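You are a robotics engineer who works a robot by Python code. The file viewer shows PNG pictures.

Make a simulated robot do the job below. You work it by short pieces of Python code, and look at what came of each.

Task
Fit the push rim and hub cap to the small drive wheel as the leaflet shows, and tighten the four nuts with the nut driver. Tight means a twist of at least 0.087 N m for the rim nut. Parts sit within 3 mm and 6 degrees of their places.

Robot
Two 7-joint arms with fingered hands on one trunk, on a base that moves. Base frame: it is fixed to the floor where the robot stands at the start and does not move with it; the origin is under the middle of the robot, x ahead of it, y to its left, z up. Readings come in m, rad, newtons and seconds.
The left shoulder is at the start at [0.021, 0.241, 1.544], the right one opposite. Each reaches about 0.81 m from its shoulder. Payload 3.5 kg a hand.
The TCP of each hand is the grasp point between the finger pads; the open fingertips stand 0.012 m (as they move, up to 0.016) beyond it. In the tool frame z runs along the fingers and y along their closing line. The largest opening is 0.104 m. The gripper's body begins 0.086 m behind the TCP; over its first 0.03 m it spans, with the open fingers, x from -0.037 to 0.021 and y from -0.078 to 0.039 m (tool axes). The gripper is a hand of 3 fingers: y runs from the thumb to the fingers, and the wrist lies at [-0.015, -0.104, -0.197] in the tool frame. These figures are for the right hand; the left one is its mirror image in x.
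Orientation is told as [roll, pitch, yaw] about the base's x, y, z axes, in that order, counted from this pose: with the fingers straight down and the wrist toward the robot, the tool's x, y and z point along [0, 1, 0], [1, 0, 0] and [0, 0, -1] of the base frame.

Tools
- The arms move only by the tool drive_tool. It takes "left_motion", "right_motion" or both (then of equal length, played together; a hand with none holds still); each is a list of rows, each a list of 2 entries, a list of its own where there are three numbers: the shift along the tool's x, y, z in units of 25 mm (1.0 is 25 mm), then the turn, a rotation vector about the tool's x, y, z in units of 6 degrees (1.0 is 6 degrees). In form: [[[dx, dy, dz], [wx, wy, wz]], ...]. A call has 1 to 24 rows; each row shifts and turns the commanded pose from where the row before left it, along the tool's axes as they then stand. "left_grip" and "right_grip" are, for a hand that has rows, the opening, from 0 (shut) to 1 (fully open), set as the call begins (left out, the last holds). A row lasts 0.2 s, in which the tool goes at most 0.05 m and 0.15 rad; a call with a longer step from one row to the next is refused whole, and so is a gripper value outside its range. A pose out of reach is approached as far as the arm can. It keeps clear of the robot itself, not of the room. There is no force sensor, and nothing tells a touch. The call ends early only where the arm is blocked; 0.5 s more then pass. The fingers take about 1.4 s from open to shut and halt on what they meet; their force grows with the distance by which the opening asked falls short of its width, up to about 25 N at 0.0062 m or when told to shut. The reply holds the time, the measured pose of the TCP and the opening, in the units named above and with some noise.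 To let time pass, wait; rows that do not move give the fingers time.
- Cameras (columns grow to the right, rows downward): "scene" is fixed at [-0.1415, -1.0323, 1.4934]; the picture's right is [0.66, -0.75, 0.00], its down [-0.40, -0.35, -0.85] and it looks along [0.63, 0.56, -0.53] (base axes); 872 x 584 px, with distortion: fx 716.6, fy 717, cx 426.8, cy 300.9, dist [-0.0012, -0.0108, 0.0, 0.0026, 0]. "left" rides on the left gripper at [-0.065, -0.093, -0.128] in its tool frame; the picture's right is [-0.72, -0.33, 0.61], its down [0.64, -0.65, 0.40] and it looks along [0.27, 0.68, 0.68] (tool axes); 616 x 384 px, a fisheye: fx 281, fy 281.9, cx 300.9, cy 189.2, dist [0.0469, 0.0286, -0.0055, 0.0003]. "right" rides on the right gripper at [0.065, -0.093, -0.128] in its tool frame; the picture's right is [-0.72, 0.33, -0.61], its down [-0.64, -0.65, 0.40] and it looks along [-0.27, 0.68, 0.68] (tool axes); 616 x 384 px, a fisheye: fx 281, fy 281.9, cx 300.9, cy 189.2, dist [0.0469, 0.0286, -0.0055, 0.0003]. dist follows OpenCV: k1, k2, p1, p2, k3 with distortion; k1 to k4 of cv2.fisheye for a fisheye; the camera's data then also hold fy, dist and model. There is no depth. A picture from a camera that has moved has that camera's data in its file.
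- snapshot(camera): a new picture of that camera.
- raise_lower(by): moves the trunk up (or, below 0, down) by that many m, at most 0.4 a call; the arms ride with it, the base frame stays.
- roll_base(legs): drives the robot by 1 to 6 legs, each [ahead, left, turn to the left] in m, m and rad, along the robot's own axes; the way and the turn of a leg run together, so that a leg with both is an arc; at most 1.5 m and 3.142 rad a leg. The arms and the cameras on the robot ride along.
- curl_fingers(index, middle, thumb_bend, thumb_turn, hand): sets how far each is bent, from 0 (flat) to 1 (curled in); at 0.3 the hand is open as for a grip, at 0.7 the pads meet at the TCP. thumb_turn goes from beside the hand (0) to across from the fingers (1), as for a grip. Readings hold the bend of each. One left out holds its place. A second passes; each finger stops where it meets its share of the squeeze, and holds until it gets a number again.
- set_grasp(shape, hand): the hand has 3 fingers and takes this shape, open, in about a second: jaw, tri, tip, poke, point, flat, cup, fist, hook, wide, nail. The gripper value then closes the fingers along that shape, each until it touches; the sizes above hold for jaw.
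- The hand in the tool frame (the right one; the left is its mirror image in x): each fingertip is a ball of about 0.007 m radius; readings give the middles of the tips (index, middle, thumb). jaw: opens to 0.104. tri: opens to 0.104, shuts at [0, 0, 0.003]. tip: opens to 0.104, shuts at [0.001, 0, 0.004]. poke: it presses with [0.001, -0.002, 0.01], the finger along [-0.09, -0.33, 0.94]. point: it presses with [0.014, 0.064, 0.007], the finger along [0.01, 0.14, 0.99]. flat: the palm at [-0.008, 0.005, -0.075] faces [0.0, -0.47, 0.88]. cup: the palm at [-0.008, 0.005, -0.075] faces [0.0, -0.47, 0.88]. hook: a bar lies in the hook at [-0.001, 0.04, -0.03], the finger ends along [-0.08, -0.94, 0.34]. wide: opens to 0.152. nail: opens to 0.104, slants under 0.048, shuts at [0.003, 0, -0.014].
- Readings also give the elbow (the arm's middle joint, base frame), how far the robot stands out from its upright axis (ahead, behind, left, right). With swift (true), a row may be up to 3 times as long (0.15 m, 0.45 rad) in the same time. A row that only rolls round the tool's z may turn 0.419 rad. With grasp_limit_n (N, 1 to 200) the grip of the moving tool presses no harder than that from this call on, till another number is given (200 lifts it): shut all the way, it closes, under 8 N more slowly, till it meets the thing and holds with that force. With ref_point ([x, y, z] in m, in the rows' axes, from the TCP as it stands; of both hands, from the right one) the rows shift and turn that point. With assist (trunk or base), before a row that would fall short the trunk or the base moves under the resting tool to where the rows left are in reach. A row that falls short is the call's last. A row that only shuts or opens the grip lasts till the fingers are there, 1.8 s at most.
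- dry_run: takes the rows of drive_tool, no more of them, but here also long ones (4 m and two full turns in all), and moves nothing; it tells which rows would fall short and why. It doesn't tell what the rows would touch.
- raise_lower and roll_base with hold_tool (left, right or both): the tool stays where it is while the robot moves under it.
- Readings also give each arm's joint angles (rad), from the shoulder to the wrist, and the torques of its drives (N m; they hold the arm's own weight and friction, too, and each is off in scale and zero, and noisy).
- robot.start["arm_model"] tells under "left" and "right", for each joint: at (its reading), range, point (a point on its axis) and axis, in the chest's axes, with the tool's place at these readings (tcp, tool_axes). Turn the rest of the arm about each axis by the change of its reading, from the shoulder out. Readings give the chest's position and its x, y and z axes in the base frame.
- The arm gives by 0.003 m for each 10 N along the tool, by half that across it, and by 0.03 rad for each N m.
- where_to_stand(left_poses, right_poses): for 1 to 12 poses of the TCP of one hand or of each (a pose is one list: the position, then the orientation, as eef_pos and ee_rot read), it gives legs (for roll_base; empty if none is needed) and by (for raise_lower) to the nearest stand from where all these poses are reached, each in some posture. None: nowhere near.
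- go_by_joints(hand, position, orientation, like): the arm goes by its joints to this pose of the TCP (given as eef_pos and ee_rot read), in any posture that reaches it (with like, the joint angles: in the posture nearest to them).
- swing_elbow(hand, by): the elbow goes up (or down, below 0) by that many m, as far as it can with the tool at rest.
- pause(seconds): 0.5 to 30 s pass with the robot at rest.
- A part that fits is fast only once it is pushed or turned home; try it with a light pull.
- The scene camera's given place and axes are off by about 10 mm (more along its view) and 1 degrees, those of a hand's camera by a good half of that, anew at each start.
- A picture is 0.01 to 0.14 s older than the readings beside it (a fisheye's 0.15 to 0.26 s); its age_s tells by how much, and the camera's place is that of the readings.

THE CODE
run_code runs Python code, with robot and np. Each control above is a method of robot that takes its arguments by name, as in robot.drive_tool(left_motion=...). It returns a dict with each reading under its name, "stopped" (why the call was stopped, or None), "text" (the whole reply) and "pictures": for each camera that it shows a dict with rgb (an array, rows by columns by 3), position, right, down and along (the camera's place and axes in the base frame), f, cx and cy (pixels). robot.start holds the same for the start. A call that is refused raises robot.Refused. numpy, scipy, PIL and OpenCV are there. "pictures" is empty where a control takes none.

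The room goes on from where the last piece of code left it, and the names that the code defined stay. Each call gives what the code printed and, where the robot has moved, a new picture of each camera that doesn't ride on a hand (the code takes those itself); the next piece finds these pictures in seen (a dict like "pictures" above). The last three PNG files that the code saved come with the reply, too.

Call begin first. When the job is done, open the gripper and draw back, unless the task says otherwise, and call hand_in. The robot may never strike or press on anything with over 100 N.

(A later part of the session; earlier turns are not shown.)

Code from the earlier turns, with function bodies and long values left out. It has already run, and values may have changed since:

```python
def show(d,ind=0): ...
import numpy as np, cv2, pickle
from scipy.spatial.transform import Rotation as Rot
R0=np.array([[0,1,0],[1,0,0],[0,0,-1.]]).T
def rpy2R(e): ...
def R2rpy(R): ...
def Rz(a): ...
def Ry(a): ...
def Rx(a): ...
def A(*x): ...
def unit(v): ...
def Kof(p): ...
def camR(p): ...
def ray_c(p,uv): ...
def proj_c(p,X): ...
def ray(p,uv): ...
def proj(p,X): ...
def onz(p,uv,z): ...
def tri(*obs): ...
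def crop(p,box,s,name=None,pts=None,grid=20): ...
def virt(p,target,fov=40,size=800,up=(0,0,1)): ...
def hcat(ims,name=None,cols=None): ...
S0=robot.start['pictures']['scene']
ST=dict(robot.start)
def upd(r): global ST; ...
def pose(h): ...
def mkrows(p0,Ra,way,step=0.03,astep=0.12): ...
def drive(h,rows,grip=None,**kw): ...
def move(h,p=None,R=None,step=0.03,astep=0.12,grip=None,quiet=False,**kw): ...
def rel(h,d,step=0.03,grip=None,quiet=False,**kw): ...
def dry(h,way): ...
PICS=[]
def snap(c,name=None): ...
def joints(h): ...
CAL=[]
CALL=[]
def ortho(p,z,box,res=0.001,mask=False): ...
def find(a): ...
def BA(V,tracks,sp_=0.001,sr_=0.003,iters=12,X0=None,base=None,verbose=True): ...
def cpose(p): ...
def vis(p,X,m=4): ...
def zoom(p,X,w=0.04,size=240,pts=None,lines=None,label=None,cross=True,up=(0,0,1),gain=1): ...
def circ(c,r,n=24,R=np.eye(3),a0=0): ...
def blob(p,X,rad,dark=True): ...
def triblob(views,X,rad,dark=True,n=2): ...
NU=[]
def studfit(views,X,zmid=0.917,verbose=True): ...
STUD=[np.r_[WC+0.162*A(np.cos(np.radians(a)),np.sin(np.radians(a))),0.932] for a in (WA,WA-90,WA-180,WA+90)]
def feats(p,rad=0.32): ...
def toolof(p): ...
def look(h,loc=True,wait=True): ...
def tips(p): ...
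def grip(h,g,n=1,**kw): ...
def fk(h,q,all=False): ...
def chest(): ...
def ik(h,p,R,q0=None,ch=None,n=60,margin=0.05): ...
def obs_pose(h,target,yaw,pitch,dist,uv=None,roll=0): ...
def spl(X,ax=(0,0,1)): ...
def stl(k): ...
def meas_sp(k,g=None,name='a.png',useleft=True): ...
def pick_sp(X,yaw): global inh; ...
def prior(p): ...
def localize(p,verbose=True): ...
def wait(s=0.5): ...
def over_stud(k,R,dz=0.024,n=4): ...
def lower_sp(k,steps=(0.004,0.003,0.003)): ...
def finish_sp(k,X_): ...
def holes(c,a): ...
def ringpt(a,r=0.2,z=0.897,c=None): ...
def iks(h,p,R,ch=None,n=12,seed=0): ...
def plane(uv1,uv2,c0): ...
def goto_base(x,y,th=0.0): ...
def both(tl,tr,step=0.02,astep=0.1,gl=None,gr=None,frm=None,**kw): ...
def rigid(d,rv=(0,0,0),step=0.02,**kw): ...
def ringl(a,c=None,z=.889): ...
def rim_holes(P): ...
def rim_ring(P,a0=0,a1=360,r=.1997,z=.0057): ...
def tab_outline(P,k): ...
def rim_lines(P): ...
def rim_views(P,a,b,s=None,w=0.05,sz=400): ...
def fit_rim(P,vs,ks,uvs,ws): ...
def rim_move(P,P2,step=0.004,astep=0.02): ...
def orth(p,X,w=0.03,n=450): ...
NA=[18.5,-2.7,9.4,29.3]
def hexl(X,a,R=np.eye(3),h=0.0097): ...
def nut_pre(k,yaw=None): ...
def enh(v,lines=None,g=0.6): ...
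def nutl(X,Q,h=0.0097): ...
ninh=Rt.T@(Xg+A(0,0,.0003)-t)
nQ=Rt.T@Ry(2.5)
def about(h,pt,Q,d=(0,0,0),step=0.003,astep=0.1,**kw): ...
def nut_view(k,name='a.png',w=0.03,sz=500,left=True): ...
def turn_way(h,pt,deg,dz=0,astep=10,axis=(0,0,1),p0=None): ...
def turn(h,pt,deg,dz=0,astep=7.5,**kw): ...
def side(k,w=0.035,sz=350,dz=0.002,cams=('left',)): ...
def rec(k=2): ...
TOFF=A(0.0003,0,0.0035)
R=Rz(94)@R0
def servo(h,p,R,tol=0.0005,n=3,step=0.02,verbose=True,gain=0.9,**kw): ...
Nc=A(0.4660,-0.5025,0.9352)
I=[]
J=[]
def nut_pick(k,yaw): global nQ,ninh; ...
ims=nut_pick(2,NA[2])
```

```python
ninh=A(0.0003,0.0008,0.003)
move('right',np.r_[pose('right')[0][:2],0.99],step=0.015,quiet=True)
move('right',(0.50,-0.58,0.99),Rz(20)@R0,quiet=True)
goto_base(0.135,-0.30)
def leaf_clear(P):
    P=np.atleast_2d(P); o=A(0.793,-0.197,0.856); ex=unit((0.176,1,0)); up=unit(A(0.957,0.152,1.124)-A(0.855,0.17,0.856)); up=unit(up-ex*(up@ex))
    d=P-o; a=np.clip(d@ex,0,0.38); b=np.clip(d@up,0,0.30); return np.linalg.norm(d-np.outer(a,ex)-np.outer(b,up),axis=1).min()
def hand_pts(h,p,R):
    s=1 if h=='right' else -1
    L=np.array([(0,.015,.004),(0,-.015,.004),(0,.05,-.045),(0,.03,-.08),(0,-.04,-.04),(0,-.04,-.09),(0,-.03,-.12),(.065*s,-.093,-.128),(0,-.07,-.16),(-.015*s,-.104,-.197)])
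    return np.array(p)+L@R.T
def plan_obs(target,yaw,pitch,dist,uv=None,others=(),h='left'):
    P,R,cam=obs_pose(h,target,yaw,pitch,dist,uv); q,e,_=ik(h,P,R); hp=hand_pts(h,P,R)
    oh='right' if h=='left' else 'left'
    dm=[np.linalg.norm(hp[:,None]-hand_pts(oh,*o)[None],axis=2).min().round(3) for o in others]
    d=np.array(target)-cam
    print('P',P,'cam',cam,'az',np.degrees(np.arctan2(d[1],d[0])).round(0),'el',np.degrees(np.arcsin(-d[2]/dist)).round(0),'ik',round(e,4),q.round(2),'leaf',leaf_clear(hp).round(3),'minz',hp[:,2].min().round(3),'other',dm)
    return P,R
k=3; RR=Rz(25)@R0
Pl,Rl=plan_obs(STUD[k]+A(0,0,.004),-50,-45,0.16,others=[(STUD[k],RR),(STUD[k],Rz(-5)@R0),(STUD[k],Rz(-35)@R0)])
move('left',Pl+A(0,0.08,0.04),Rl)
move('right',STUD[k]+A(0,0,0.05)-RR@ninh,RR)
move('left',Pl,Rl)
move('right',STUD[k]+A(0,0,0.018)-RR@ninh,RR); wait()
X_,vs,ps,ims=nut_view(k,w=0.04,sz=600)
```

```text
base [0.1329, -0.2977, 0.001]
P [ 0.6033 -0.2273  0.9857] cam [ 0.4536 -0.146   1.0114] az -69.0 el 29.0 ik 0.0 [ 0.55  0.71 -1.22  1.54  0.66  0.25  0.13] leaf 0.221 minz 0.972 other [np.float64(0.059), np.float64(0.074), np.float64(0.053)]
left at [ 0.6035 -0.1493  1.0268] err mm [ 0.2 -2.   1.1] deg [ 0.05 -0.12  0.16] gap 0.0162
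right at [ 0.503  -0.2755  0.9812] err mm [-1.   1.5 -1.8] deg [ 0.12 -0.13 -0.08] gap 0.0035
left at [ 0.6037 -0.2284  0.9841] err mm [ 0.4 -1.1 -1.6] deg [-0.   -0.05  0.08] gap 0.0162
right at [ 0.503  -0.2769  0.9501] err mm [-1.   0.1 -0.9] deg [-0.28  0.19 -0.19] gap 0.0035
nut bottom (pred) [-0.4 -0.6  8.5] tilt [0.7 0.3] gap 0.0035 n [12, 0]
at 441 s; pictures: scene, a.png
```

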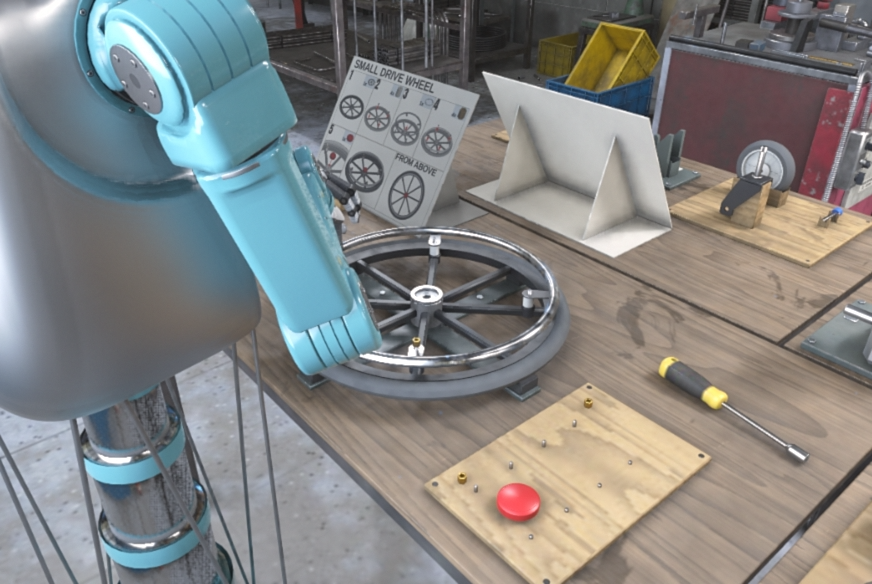

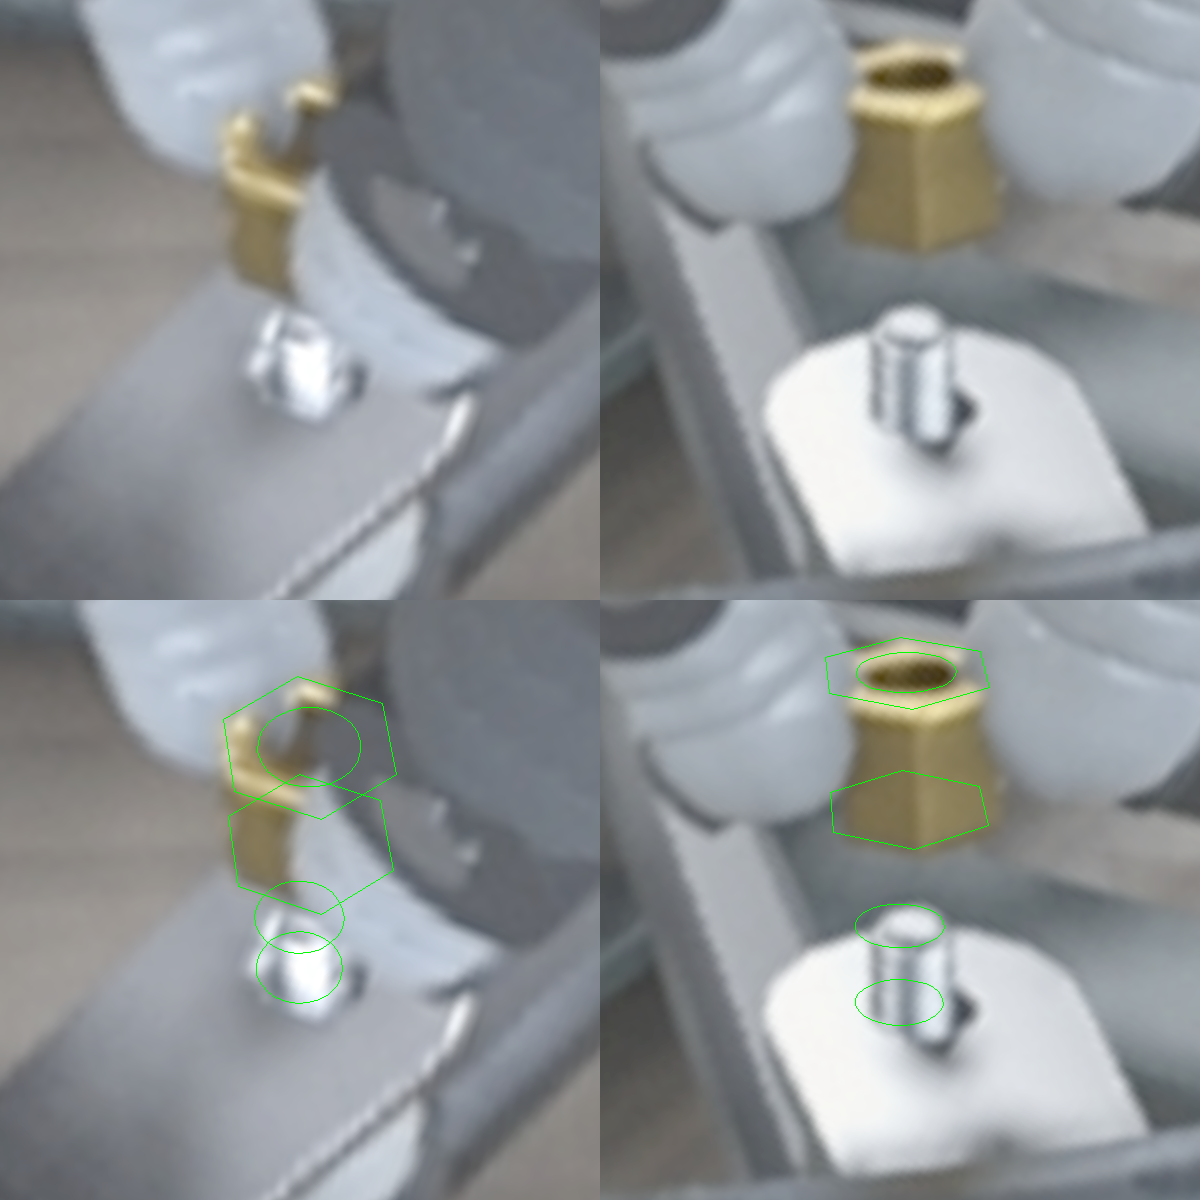

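```python
def off2(vs,px):
    M_=np.array([v['right'][:2] for v in vs]); sc=np.array([np.linalg.norm(STUD[k]-v['position'])/v['f'] for v in vs])
    return np.linalg.lstsq(M_,np.array(px)*sc,rcond=None)[0]
d=off2(vs,[8.5,9.5]); print(d)
Qc=Rot.from_rotvec(np.radians(2.5)*A(.36,-.93,0)).as_matrix()
t,Rt=toolof(ps[0]); nQ=Rt.T@Qc.T@Rz(25)
about('right',ninh+A(0,0,.0097),Qc,np.r_[-d,-0.0055]); wait()
X_,vs,ps,ims=nut_view(k)
```

```text
[-0.0005 -0.0005]
nut bottom (pred) [ 0.  -1.4  3.7] tilt [ 0.1 -0. ] gap 0.0035 n [13, 0]
at 443 s; pictures: scene, a.png
```

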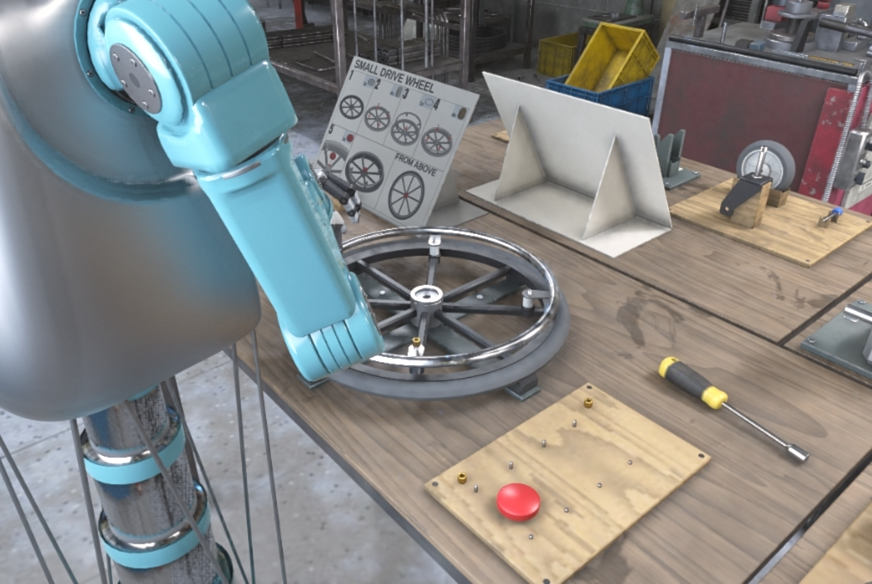

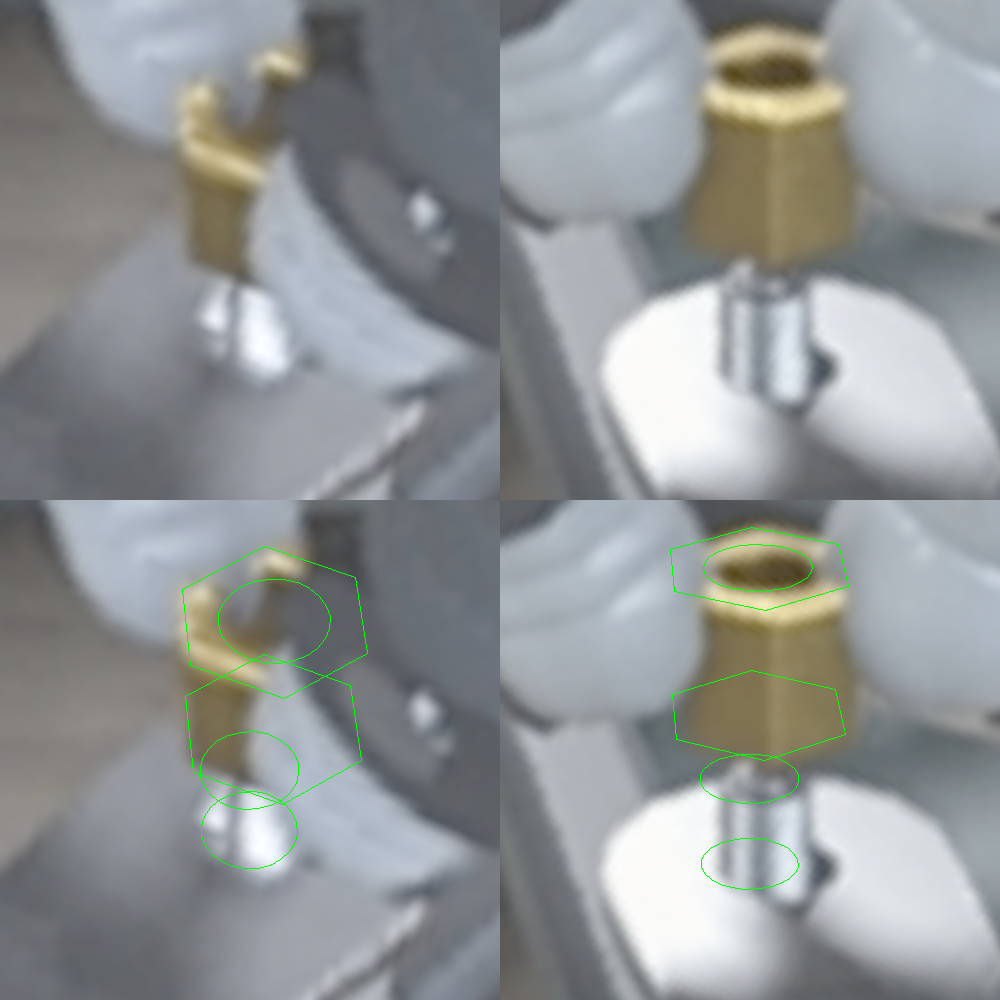

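```python
d=off2(vs,[21,6.5]); print(d)
rel('right',np.r_[-d,-0.001]); wait()
X_,vs,ps,ims=nut_view(k)
```

```text
[ 0.0001 -0.0013]
right at [ 0.5042 -0.2779  0.9455] moved mm [ 0.2  0.5 -0.5] gap 0.0035
nut bottom (pred) [-0.1 -0.8  3. ] tilt [0.1 0. ] gap 0.0035 n [11, 0]
at 444 s; pictures: scene, a.png
```

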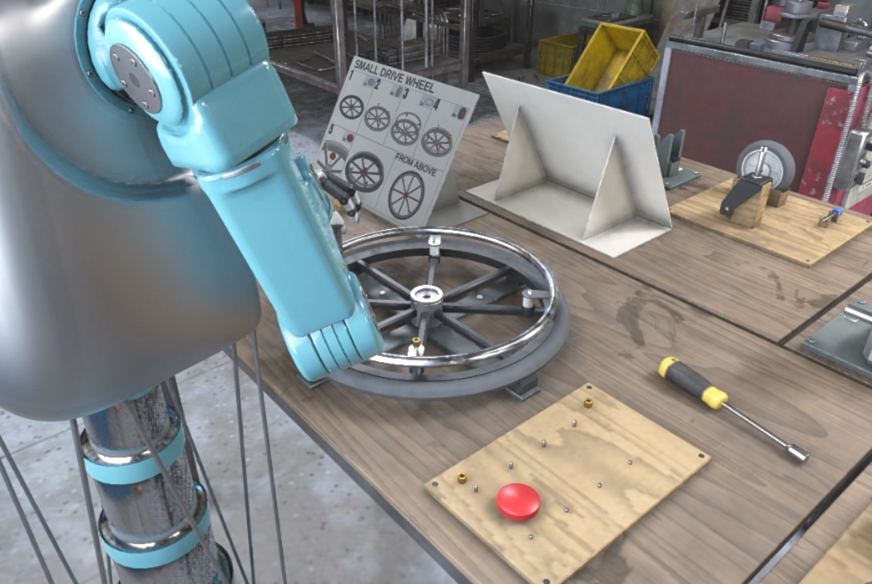

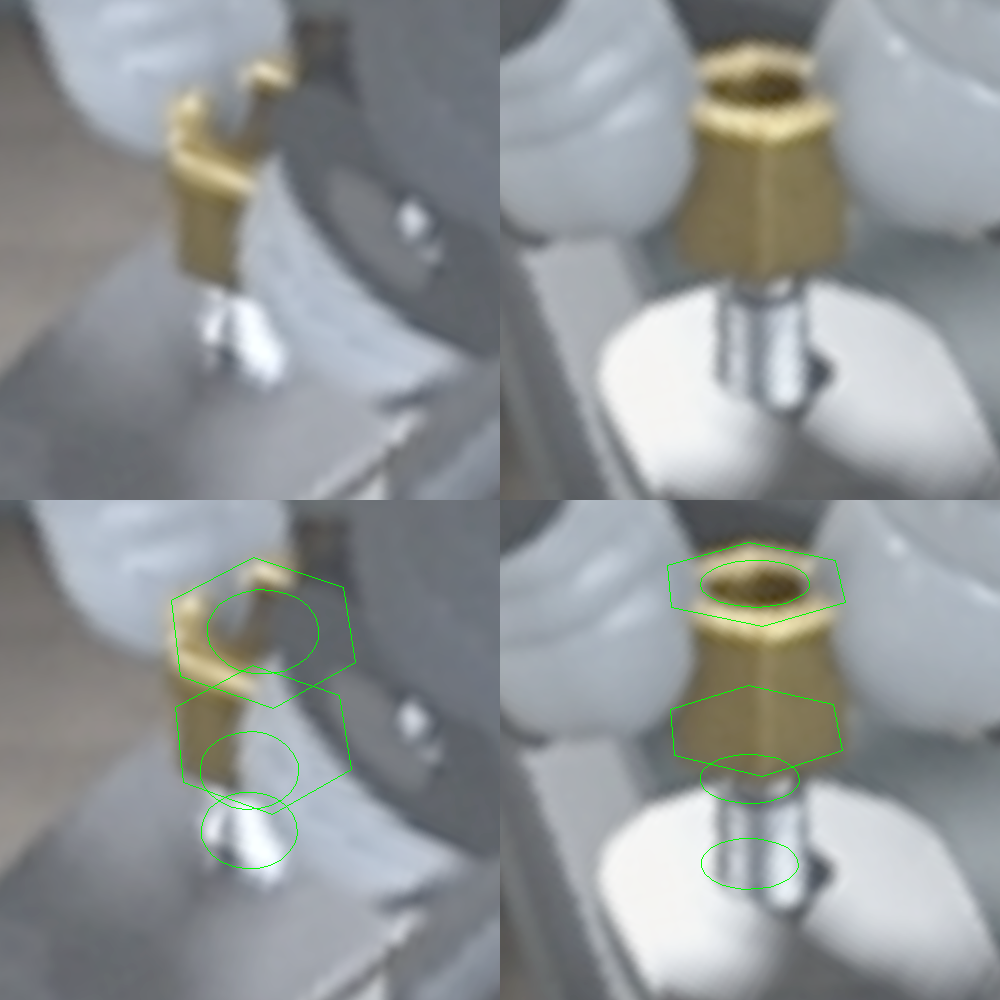

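```python
d=off2(vs,[10,1]); print(d)
def nut_down(steps,d=(0,0)):
    I=[]
    for i,s_ in enumerate(steps):
        rel('right',np.r_[-np.array(d)*(i==0),-s_],step=0.001,quiet=True); wait()
        X_,vs,ps,ims=nut_view(k,None,sz=400); I.append(ims); print('   tq',ST['right_joint torques'])
    hcat([i[2] for i in I]+[i[1] for i in I],'a.png',len(I)); return vs,ps
vs,ps=nut_down((0.0012,0.0015,0.0015,0.0012),d)
```

```text
[ 0.0002 -0.0007]
nut bottom (pred) [ 0.7 -0.3  1.7] tilt [0. 0.] gap 0.0035 n [15, 0]
   tq [7.8, -3.74, 1.73, 6.91, -0.35, 0.45, 0.04]
nut bottom (pred) [ 0.1 -1.  -0.2] tilt [0.1 0. ] gap 0.0035 n [11, 0]
   tq [8.22, -4.15, 1.79, 7.13, -0.42, 0.58, 0.06]
nut bottom (pred) [-0.1 -1.1 -1.4] tilt [0.1 0. ] gap 0.0033 n [12, 0]
   tq [8.49, -3.92, 1.82, 7.12, -0.43, 0.63, 0.08]
nut bottom (pred) [ 0.5 -0.5 -2.1] tilt [ 0.1 -0. ] gap 0.0033 n [12, 0]
   tq [8.26, -4.32, 1.81, 6.75, -0.45, 0.81, 0.11]
at 449 s; pictures: scene, a.png
```

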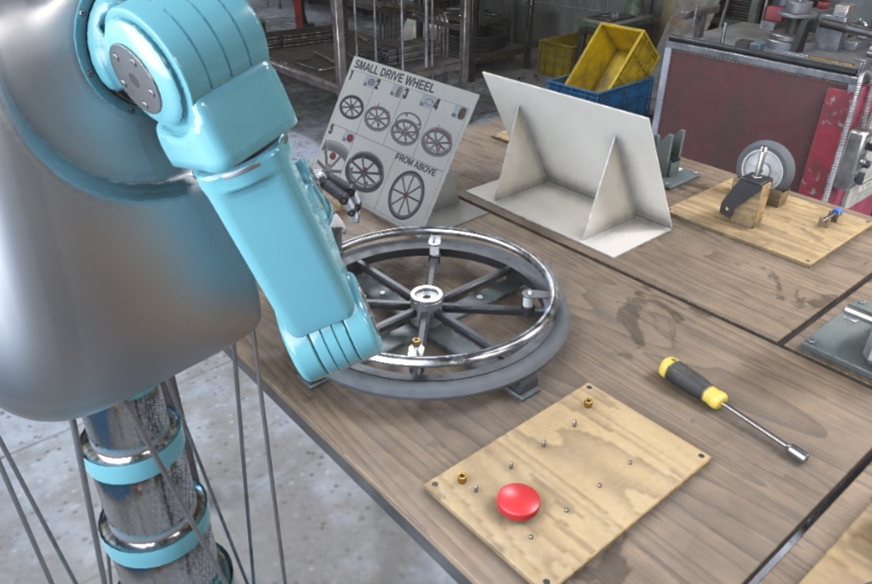

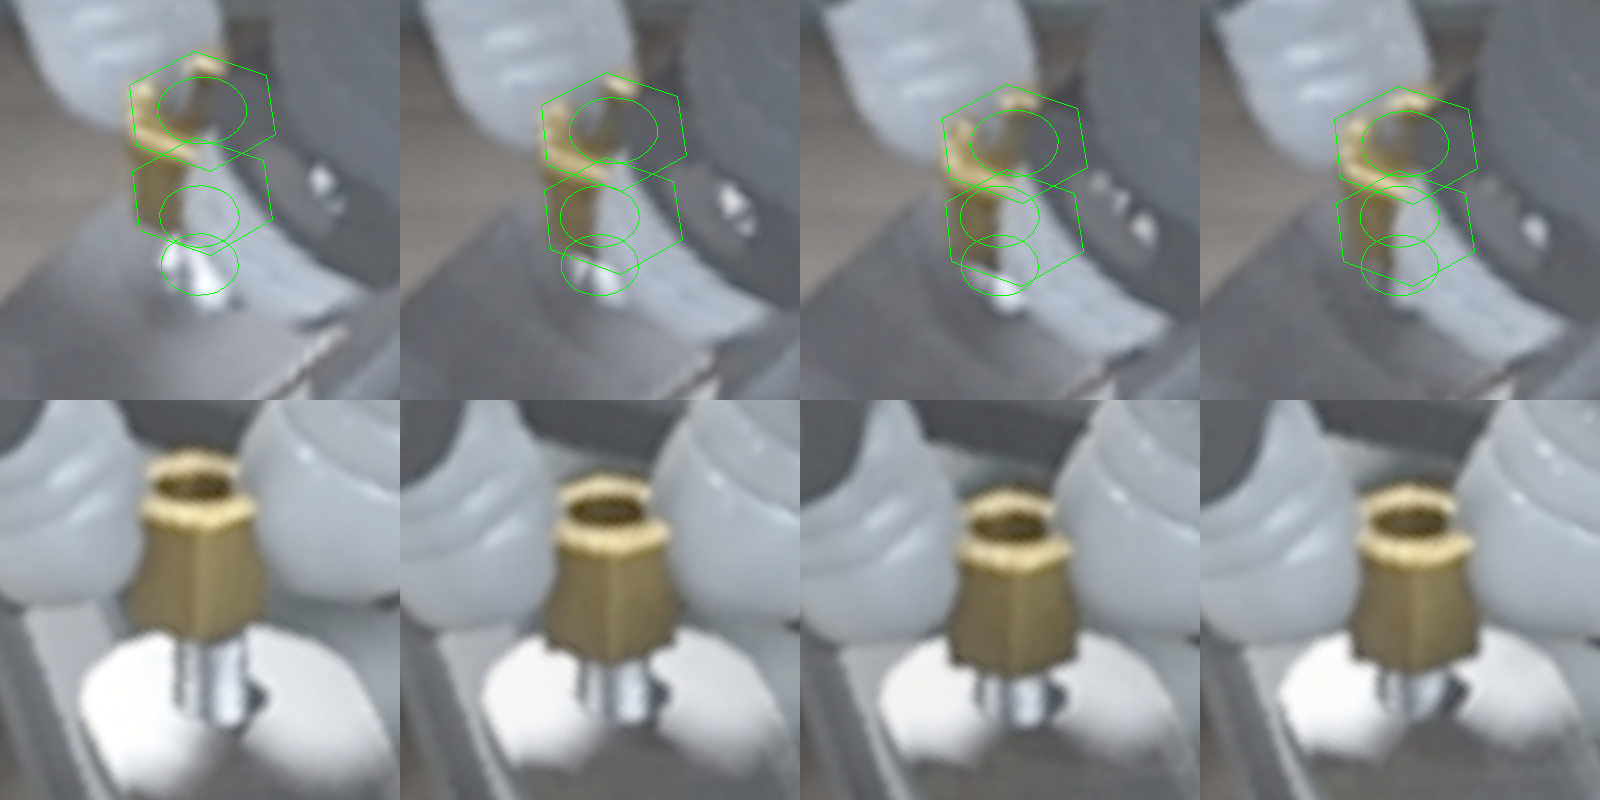

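```python
Pl,Rl=plan_obs(STUD[k]+A(0,0,.004),-50,-45,0.23,others=[(STUD[k],RR),(STUD[k],Rz(-5)@R0),(STUD[k],Rz(-55)@R0)])
move('left',Pl,Rl)
I=[];J=[]; wait(); rec(k)
for i in range(3):
    turn('right',ninh,-25,-0.0002); wait(); rec(k)
    if ST['right_finger_gap']<0.002: break
rel('right',(0,0,0.0035),step=0.001); wait(); rec(k); joints('right')
rel('right',(0,0,-0.002),step=0.001); wait(); rec(k); joints('right')
hcat(I+J,'a.png',len(I))
```

```text
P [ 0.581  -0.1702  1.0196] cam [ 0.4313 -0.0889  1.0452] az -69.0 el 29.0 ik 0.0 [ 0.51  0.93 -1.16  1.72  0.59  0.26  0.25] leaf 0.252 minz 1.006 other [np.float64(0.1), np.float64(0.113), np.float64(0.066)]
left at [ 0.5791 -0.1715  1.0206] err mm [-1.9 -1.3  1. ] deg [ 0.04 -0.02 -0.38] gap 0.0162
turned to [-0.3 -1.9 -0.1] pt [ 0.5042 -0.2766  0.9371] gap 0.0032 tq [7.08, -6.67, 0.62, 6.68, -0.72, 0.69, 0.19]
turned to [ -0.2  -2.4 -25.2] pt [ 0.5043 -0.2771  0.9368] gap 0.0049 tq [8.45, -9.08, 1.19, 6.74, -1.17, 0.63, 0.26]
turned to [ -0.2  -2.5 -50.1] pt [ 0.5053 -0.2768  0.9361] gap 0.0058 tq [12.66, -6.51, 3.98, 3.67, -1.52, -0.07, 0.26]
right at [ 0.5038 -0.2764  0.9419] moved mm [-0.6  0.   2.8] gap 0.0056
right q [0.833, -0.129, -1.578, 1.325, 0.309, -1.969, 2.285] tq [13.92, -8.16, 4.13, 5.09, -1.28, -0.2, 0.17] elbow [0.3772, -0.4714, 1.1766] chest [0.1445, -0.2989, 1.3844] base [0.1329, -0.2973, 0.001]
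right at [ 0.5039 -0.2762  0.9416] moved mm [ 0.1 -0.3 -0.7] gap 0.006
right q [0.833, -0.126, -1.578, 1.325, 0.307, -1.965, 2.285] tq [12.86, -5.26, 3.68, 3.29, -1.35, -0.33, 0.18] elbow [0.3772, -0.4714, 1.1766] chest [0.1441, -0.2986, 1.3844] base [0.1329, -0.2973, 0.001]
at 459 s; pictures: scene
```

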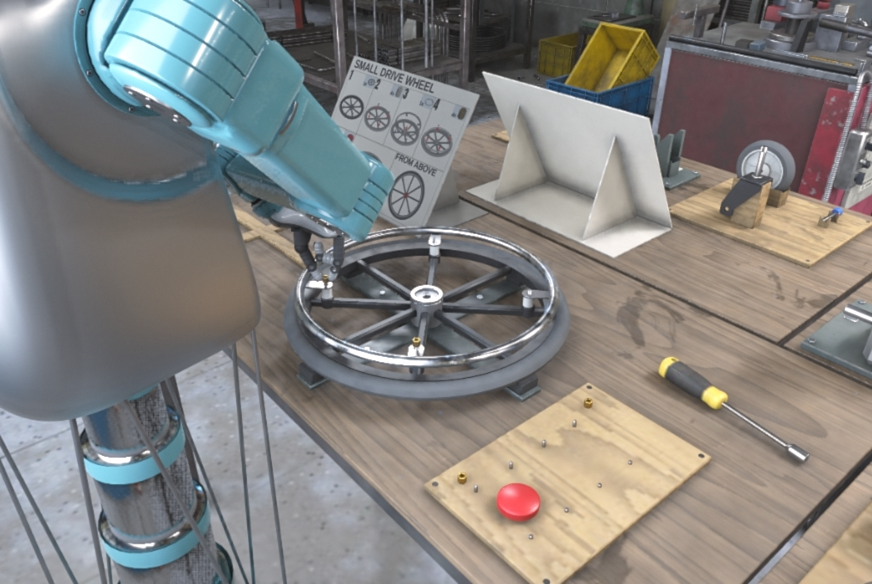

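View /workdir/runs/start0/a.png

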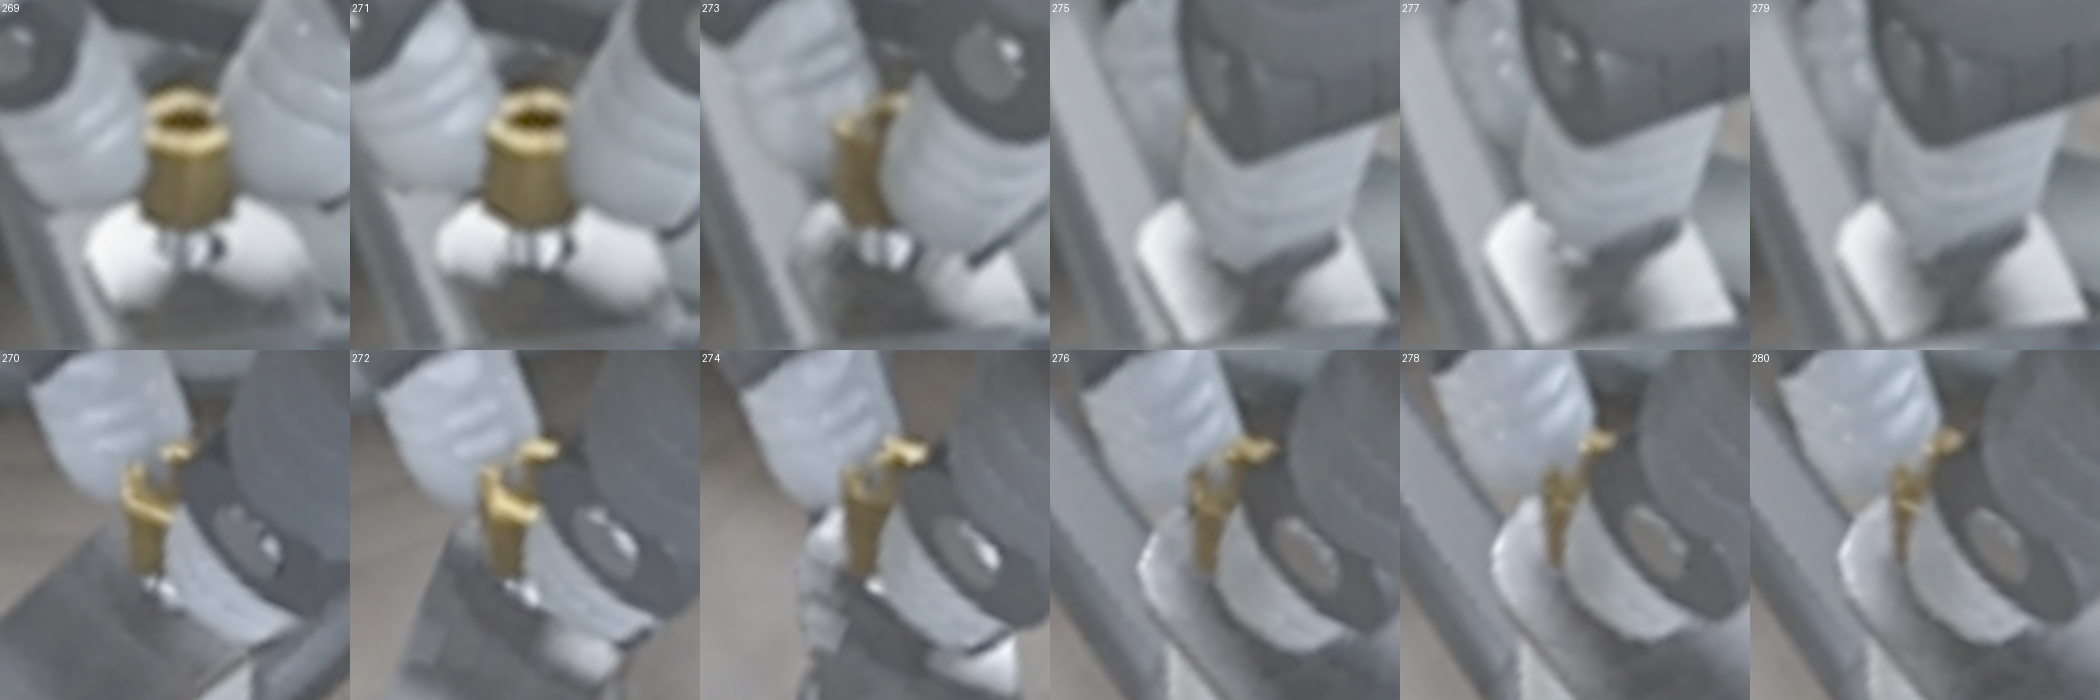

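```python
def finger_stroke(k,y0,deg,z=0.9352,c=None):
    c=np.r_[STUD[k][:2] if c is None else c,z]
    grip('right',0.22,3); rel('right',(0,0,0.02),step=0.008,quiet=True)
    R=Rz(y0)@R0
    move('right',c+A(0,0,.02)-R@TOFF,R,quiet=True)
    q=servo('right',c-R@TOFF,R,n=3,step=0.005,tol=0.0006)
    grip('right',0,1,grasp_limit_n=6); wait(); rec(k)
    for i in range(2):
        turn('right',TOFF,-deg/2,-0.0002); wait(); rec(k)
        if ST['right_finger_gap']<0.002: break
    grip('right',0.22,3); rel('right',(0,0,0.035),step=0.008,quiet=True); wait(); rec(k)
I=[];J=[]
finger_stroke(3,70,100)
hcat(I+J,'a.png',len(I))
```

```text
right gap 0.0249 tips [[-0.0004, 0.0187, 0.0041], [-0.0088, -0.003, -0.0484], [-0.0002, -0.0204, 0.0028]] bend [0.61, 0.94, 0.61, 1.0]
servo right it 1 n 8 at [ 0.5047 -0.2762  0.9387] err [ 0.2 -0.3 -0. ] ang 0.38 read [ 0.5052 -0.2759  0.9382]
right gap 0.0072 tips [[0.0013, 0.0086, 0.004], [-0.009, -0.0034, -0.052], [0.0004, -0.0111, 0.0028]] bend [0.69, 0.96, 0.67, 1.0]
turned to [ 0.1 -0.5 20.1] pt [ 0.5031 -0.276   0.9364] gap 0.0042 tq [12.33, -3.1, 4.71, 3.81, -0.61, 0.25, 0.07]
turned to [ -0.1  -0.4 -29.9] pt [ 0.503  -0.2768  0.935 ] gap 0.0038 tq [11.56, -5.42, 4.07, 4.29, -1.13, 0.16, 0.23]
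right gap 0.0207 tips [[-0.0001, 0.0189, 0.0041], [-0.0092, -0.0056, -0.0484], [-0.0003, -0.0205, 0.003]] bend [0.6, 0.94, 0.62, 1.0]
at 479 s; pictures: scene, a.png
```

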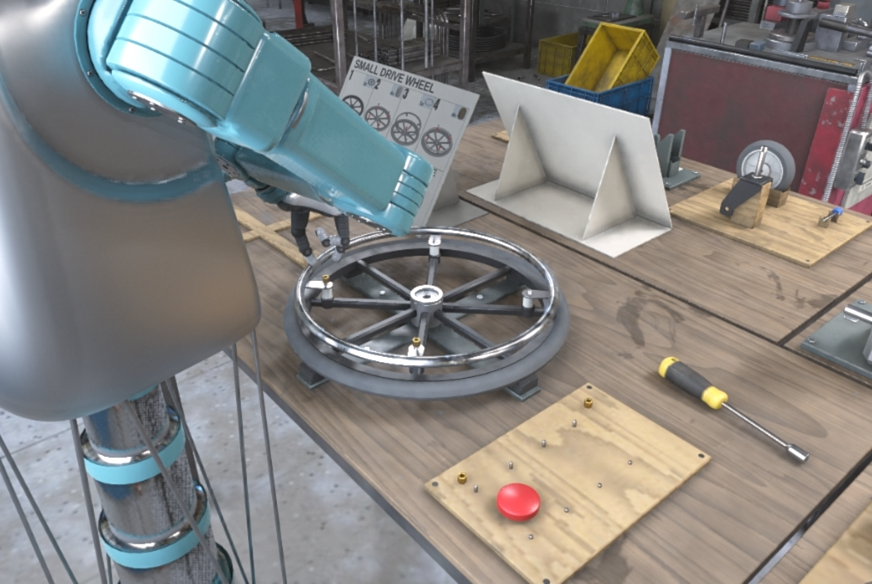

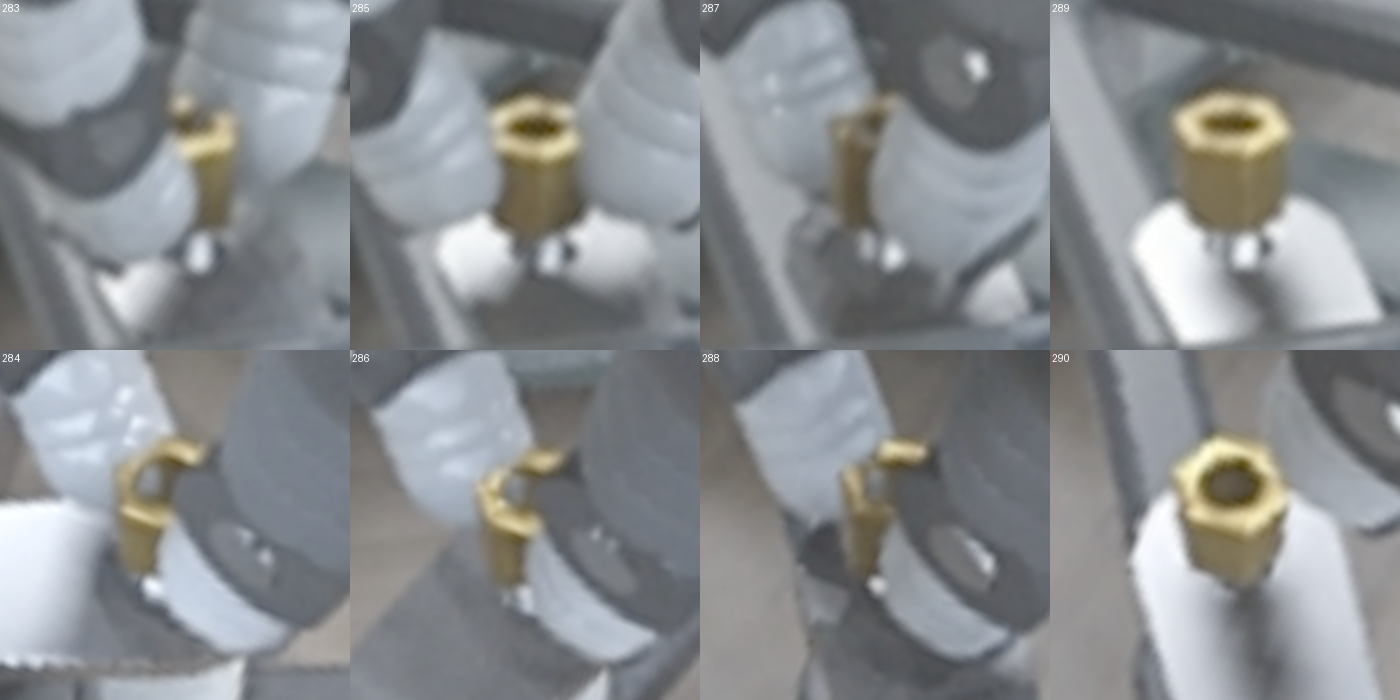

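```python
for i in(252,253,254):
    st=PICS[i]['st']; print(st['right_eef_pos'],st['right_ee_rot'],st['right_joint angles'],st['right_joint torques'],toolof(PICS[i])[0])
def nut_pick(k,yaw,z=0.8725):
    global ninh,nQ
    R=Rz(yaw)@R0; G=NU[k]-R@A(0.0002,-0.0005,0)
    move('right',np.r_[pose('right')[0][:2],max(0.985,pose('right')[0][2])],quiet=True)
    move('right',np.r_[G[:2],0.985],R,grip=0.19,quiet=True)
    move('right',np.r_[G[:2],0.895],R,quiet=True)
    servo('right',np.r_[G[:2],0.885],R,n=1)
    q0=servo('right',np.r_[G[:2],z],R,n=4,step=0.005,tol=0.0006); joints('right')
    grip('right',0,1,grasp_limit_n=5); wait(); joints('right')
    q1=look('right'); t1,R1=toolof(q1); ninh=R1.T@(NU[k]-t1); nQ=R1.T@Rz(yaw); print('ninh',ninh)
    rel('right',(0,0,0.024),step=0.008); wait()
    q2=look('right'); t2,R2=toolof(q2); X2=t2+R2@ninh; print(ST['right_finger_gap'],ST['right_fingertips'])
    return [enh(zoom(q,X_,0.035,500),nutl(X_,Rz(yaw))[:3],0.8) for q,X_ in((q0,NU[k]),(q1,NU[k]),(q2,X2))]
move('right',(0.55,-0.5,1.0),Rz(10)@R0,quiet=True)
ims=nut_pick(0,NA[0]); hcat(ims,'a.png')
```

```text
[0.4322, -0.7622, 0.8719] [-0.003, -0.002, 0.165] [-0.354, 0.927, -0.361, 1.918, 0.248, -0.604, 0.646] [1.52, 9.14, 2.45, 3.44, -0.04, 0.18, 0.02] [ 0.4322 -0.7621  0.8724]
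[0.4353, -0.7618, 0.8746] [-0.003, -0.007, 0.165] [-0.351, 0.922, -0.36, 1.918, 0.244, -0.604, 0.646] [-1.88, 9.88, 0.89, 2.56, 0.52, -0.56, -0.06] [ 0.4347 -0.7611  0.8736]
[0.4328, -0.7622, 0.8941] [-0.002, 0.002, 0.163] [-0.384, 0.97, -0.323, 2.0, 0.267, -0.654, 0.668] [3.02, 9.79, 3.44, 4.78, -0.21, 0.42, 0.05] [ 0.4317 -0.7613  0.8938]
servo right it 1 n 30 at [ 0.5828 -0.715   0.8845] err [-0.2  0.   0.5] ang 0.16 read [ 0.5831 -0.7162  0.8829]
servo right it 3 n 31 at [ 0.5822 -0.715   0.8729] err [ 0.4  0.  -0.4] ang 0.12 read [ 0.582  -0.7162  0.8728]
right q [1.232, 0.99, -2.244, 1.258, 1.347, 0.07, 0.307] tq [11.07, 4.52, 2.65, -0.97, 0.08, 0.33, 0.05] elbow [0.3321, -0.7815, 1.3018] chest [0.1452, -0.2994, 1.3847] base [0.1329, -0.2973, 0.001]
right gap 0.0027 tips [[0.0012, 0.0099, 0.0054], [-0.0085, -0.004, -0.0504], [-0.0002, -0.0112, 0.0023]] bend [0.66, 0.95, 0.69, 1.0]
right q [1.232, 0.99, -2.243, 1.257, 1.347, 0.072, 0.305] tq [9.87, 5.04, 2.19, -0.71, 0.05, 0.13, -0.01] elbow [0.3321, -0.7815, 1.3018] chest [0.1452, -0.2994, 1.3847] base [0.1329, -0.2973, 0.001]
loc right 297 n 24 / 28 med 0.44 dx [-0.3  0.6 -0.1  0.7  0.4 -0.9] sd [0.19 0.22 0.29]
ninh [-0.     -0.0012  0.0028]
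right at [ 0.5835 -0.715   0.895 ] moved mm [ 0.   0.1 21.7] gap 0.0019
loc right 298 n 29 / 40 med 0.35 dx [-0.2  0.   0.5 -1.3  0.1 -0.8] sd [0.18 0.23 0.29]
0.0019 [[0.0012, 0.0099, 0.0054], [-0.0093, -0.0024, -0.057], [-0.0002, -0.0112, 0.0023]]
at 493 s; pictures: scene, a.png
```

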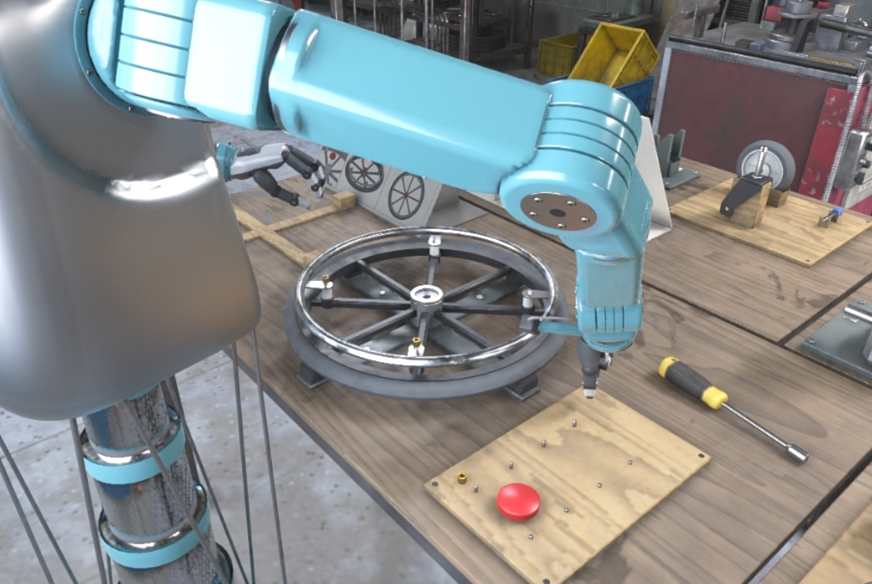

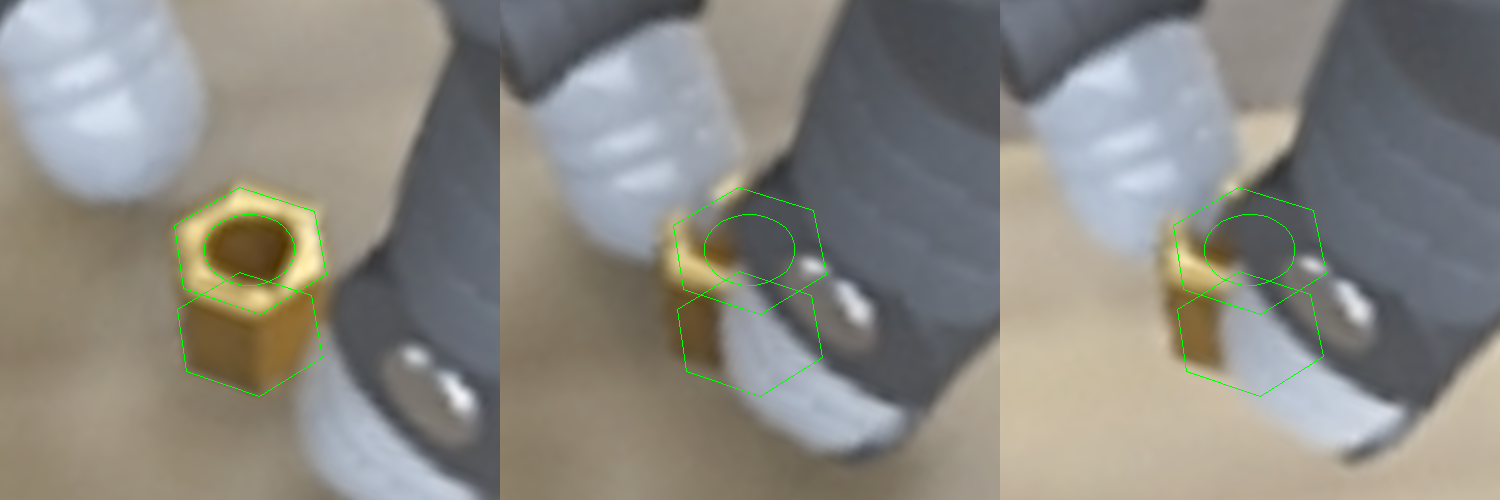

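```python
ninh=A(0.0002,0.0002,0.0028)
move('right',np.r_[pose('right')[0][:2],1.04],step=0.015,quiet=True)
move('right',(0.55,-0.55,1.06),Rz(20)@R0,quiet=True)
move('left',(0.58,-0.17,1.09),Rl,quiet=True)
goto_base(0.165,-0.22); upd(robot.raise_lower(by=-0.06)); joints('right')
k=0; RR=Rz(25)@R0
oth=[(STUD[k],RR),(STUD[k],Rz(-5)@R0),(STUD[k],Rz(-35)@R0)]
for a in[(-50,-45,.16),(-55,-45,.18,(470,170)),(-45,-40,.19,(500,180))]:
    Pl,Rl=plan_obs(STUD[k]+A(0,0,.004),*a,others=oth)
print(ik('right',STUD[0],RR)[:2],ik('right',STUD[0],Rz(-40)@R0)[:2])
```

```text
base [0.1667, -0.2187, -0.0]
right q [0.84, 1.201, -1.152, 2.201, 0.728, -0.963, 0.773] tq [8.43, 6.82, 4.83, 2.26, -0.44, 0.46, 0.11] elbow [0.3097, -0.7366, 1.235] chest [0.1851, -0.2207, 1.3242] base [0.1668, -0.2183, -0.0]
P [ 0.8291 -0.2663  0.9857] cam [ 0.6794 -0.185   1.0114] az -69.0 el 29.0 ik 0.0001 [ 1.14  0.   -1.66  0.42  0.52  0.51  0.8 ] leaf 0.05 minz 0.972 other [np.float64(0.059), np.float64(0.074), np.float64(0.053)]
P [ 0.8104 -0.2511  0.9672] cam [ 0.6684 -0.157   0.9929] az -69.0 el 19.0 ik 0.0001 [ 1.12  0.02 -1.72  0.35  0.46  0.66  0.87] leaf 0.047 minz 0.954 other [np.float64(0.053), np.float64(0.069), np.float64(0.078)]
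P [ 0.8094 -0.2325  0.9857] cam [ 0.6552 -0.1666  1.0251] az -63.0 el 29.0 ik 0.0 [ 1.08  0.28 -1.46  0.95  0.58  0.12  0.56] leaf 0.039 minz 0.973 other [np.float64(0.07), np.float64(0.081), np.float64(0.063)]
(array([ 0.9986,  0.4411, -1.2384,  1.3645,  0.7052, -0.9112,  0.5345]), np.float64(4.758613241632801e-06)) (array([ 0.959 ,  0.1007, -1.137 ,  1.1516,  0.1882, -1.5897,  1.5935]), np.float64(8.979433480904544e-05))
at 500 s; pictures: scene
```

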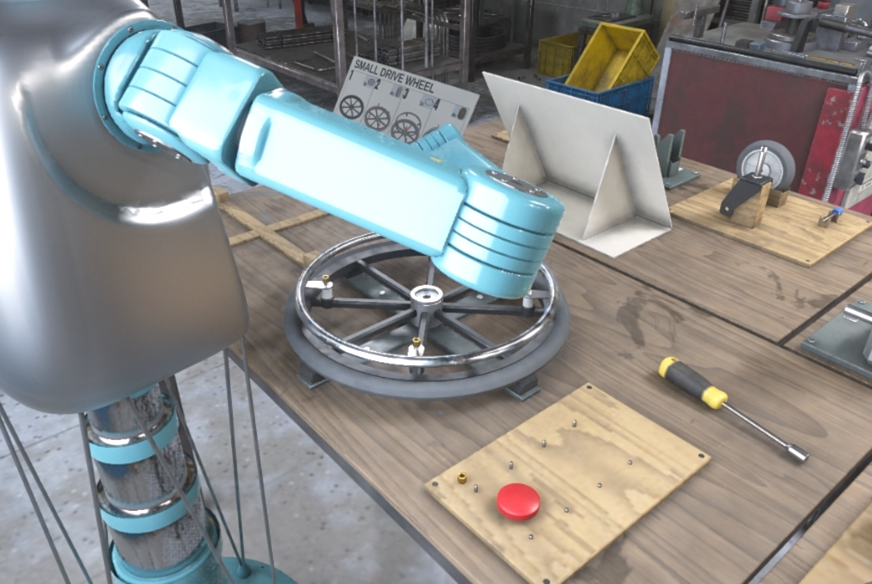

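```python
print('br',tri((S0,(420,237)),(CALL[4],(948-616,483-384)),(CALL[7],(1087-616,827-768))))
print('tr',tri((S0,(479,95)),(CAL[10],(1041-616,1157-1152)),(CAL[8],(1655-1232,835-768))))
print('bl',tri((CALL[7],(883-616,910-768)),(CALL[4],(800-616,499-384))))
for a in[(-50,-40,.2,(490,180)),(-48,-42,.19,(500,190))]:
    Pl,Rl=plan_obs(STUD[k]+A(0,0,.004),*a,others=oth)
hp=hand_pts('left',Pl,Rl); print(hp)
crop(S0,(300,40,500,260),4,'a.png',pts=proj(S0,[A(0.793,-0.197,0.856),A(0.934,-0.2115,1.0966),A(0.957,0.152,1.124)]))
```

```text
br (array([ 0.83  , -0.1943,  0.8533]), array([1.3, 1.2, 0.2]))
tr (array([ 0.5864, -0.4494,  1.1969]), array([ 48.4,  42.4, 223.6]))
bl (array([0.8076, 0.125 , 0.9536]), array([17.2, 12.3]))
P [ 0.8073 -0.2321  0.9873] cam [ 0.6595 -0.153   1.0267] az -66.0 el 28.0 ik 0.0 [ 1.18  0.26 -1.67  0.88  0.6   0.27  0.7 ] leaf 0.04 minz 0.975 other [np.float64(0.068), np.float64(0.087), np.float64(0.07)]
P [ 0.8104 -0.2389  0.99  ] cam [ 0.659  -0.1641  1.024 ] az -65.0 el 28.0 ik 0.0 [ 1.12  0.25 -1.55  0.88  0.57  0.24  0.63] leaf 0.043 minz 0.977 other [np.float64(0.067), np.float64(0.084), np.float64(0.063)]
[[ 0.8196 -0.2492  0.9971]
 [ 0.8047 -0.2327  0.977 ]
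 [ 0.8151 -0.2442  1.0569]
 [ 0.7895 -0.2157  1.0696]
 [ 0.7726 -0.197   0.993 ]
 [ 0.7502 -0.1721  1.0302]
 [ 0.7417 -0.1627  1.0591]
 [ 0.6585 -0.1674  1.0229]
 [ 0.7039 -0.1207  1.0621]
 [ 0.6816 -0.0735  1.0668]]
at 500 s; pictures: a.png
```

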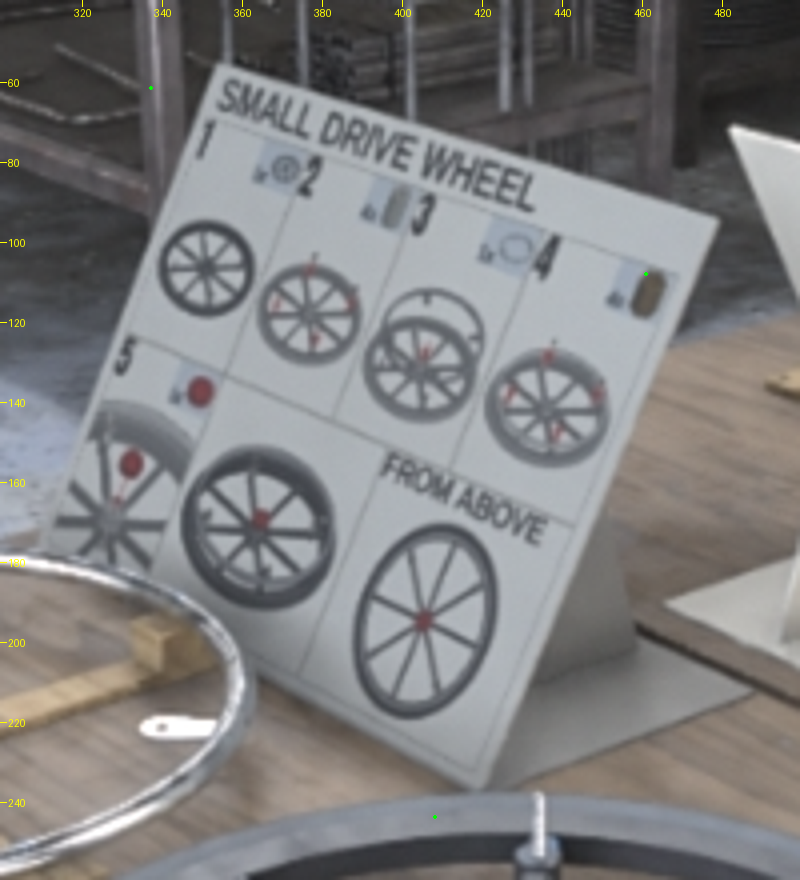

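```python
def leaf_clear(P):
    P=np.atleast_2d(P); o=A(0.83,-0.194,0.854); ex=unit((0.173,1,0)); up=unit(A(0.5*.985,-0.5*.17,0.866))
    d=P-o; a=np.clip(d@ex,0,0.38); b=np.clip(d@up,0,0.30); return np.linalg.norm(d-np.outer(a,ex)-np.outer(b,up),axis=1).min()
Pl,Rl=plan_obs(STUD[k]+A(0,0,.004),-48,-42,.175,(505,195),others=oth)
move('left',(0.70,-0.10,1.04),Rl)
move('right',STUD[k]+A(0,0,0.05)-RR@ninh,RR)
move('left',Pl,Rl)
move('right',STUD[k]+A(0,0,0.017)-RR@ninh,RR); wait()
X_,vs,ps,ims=nut_view(k,w=0.036,sz=600)
```

```text
P [ 0.8176 -0.2522  0.9863] cam [ 0.6662 -0.1773  1.0203] az -65.0 el 30.0 ik 0.0001 [ 1.13  0.18 -1.58  0.77  0.57  0.28  0.66] leaf 0.087 minz 0.973 other [np.float64(0.06), np.float64(0.076), np.float64(0.054)]
left at [ 0.6999 -0.1013  1.0379] err mm [-0.1 -1.3 -2.1] deg [-0.37  0.07 -0.11] gap 0.0162
right at [ 0.73   -0.3158  0.9833] err mm [-0.3 -0.1  0.5] deg [-0.36 -0.04 -0.13] gap 0.0037
left at [ 0.8199 -0.2507  0.9878] err mm [2.3 1.5 1.5] deg [ 0.16  0.08 -0.03] gap 0.0162
right at [ 0.7307 -0.3156  0.9499] err mm [0.4 0.1 0.1] deg [ 0.11  0.3  -0.13] gap 0.0028
nut bottom (pred) [-0.9  0.3  7.4] tilt [ 0.4 -0.3] gap 0.0028 n [3, 0]
at 507 s; pictures: scene, a.png
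```

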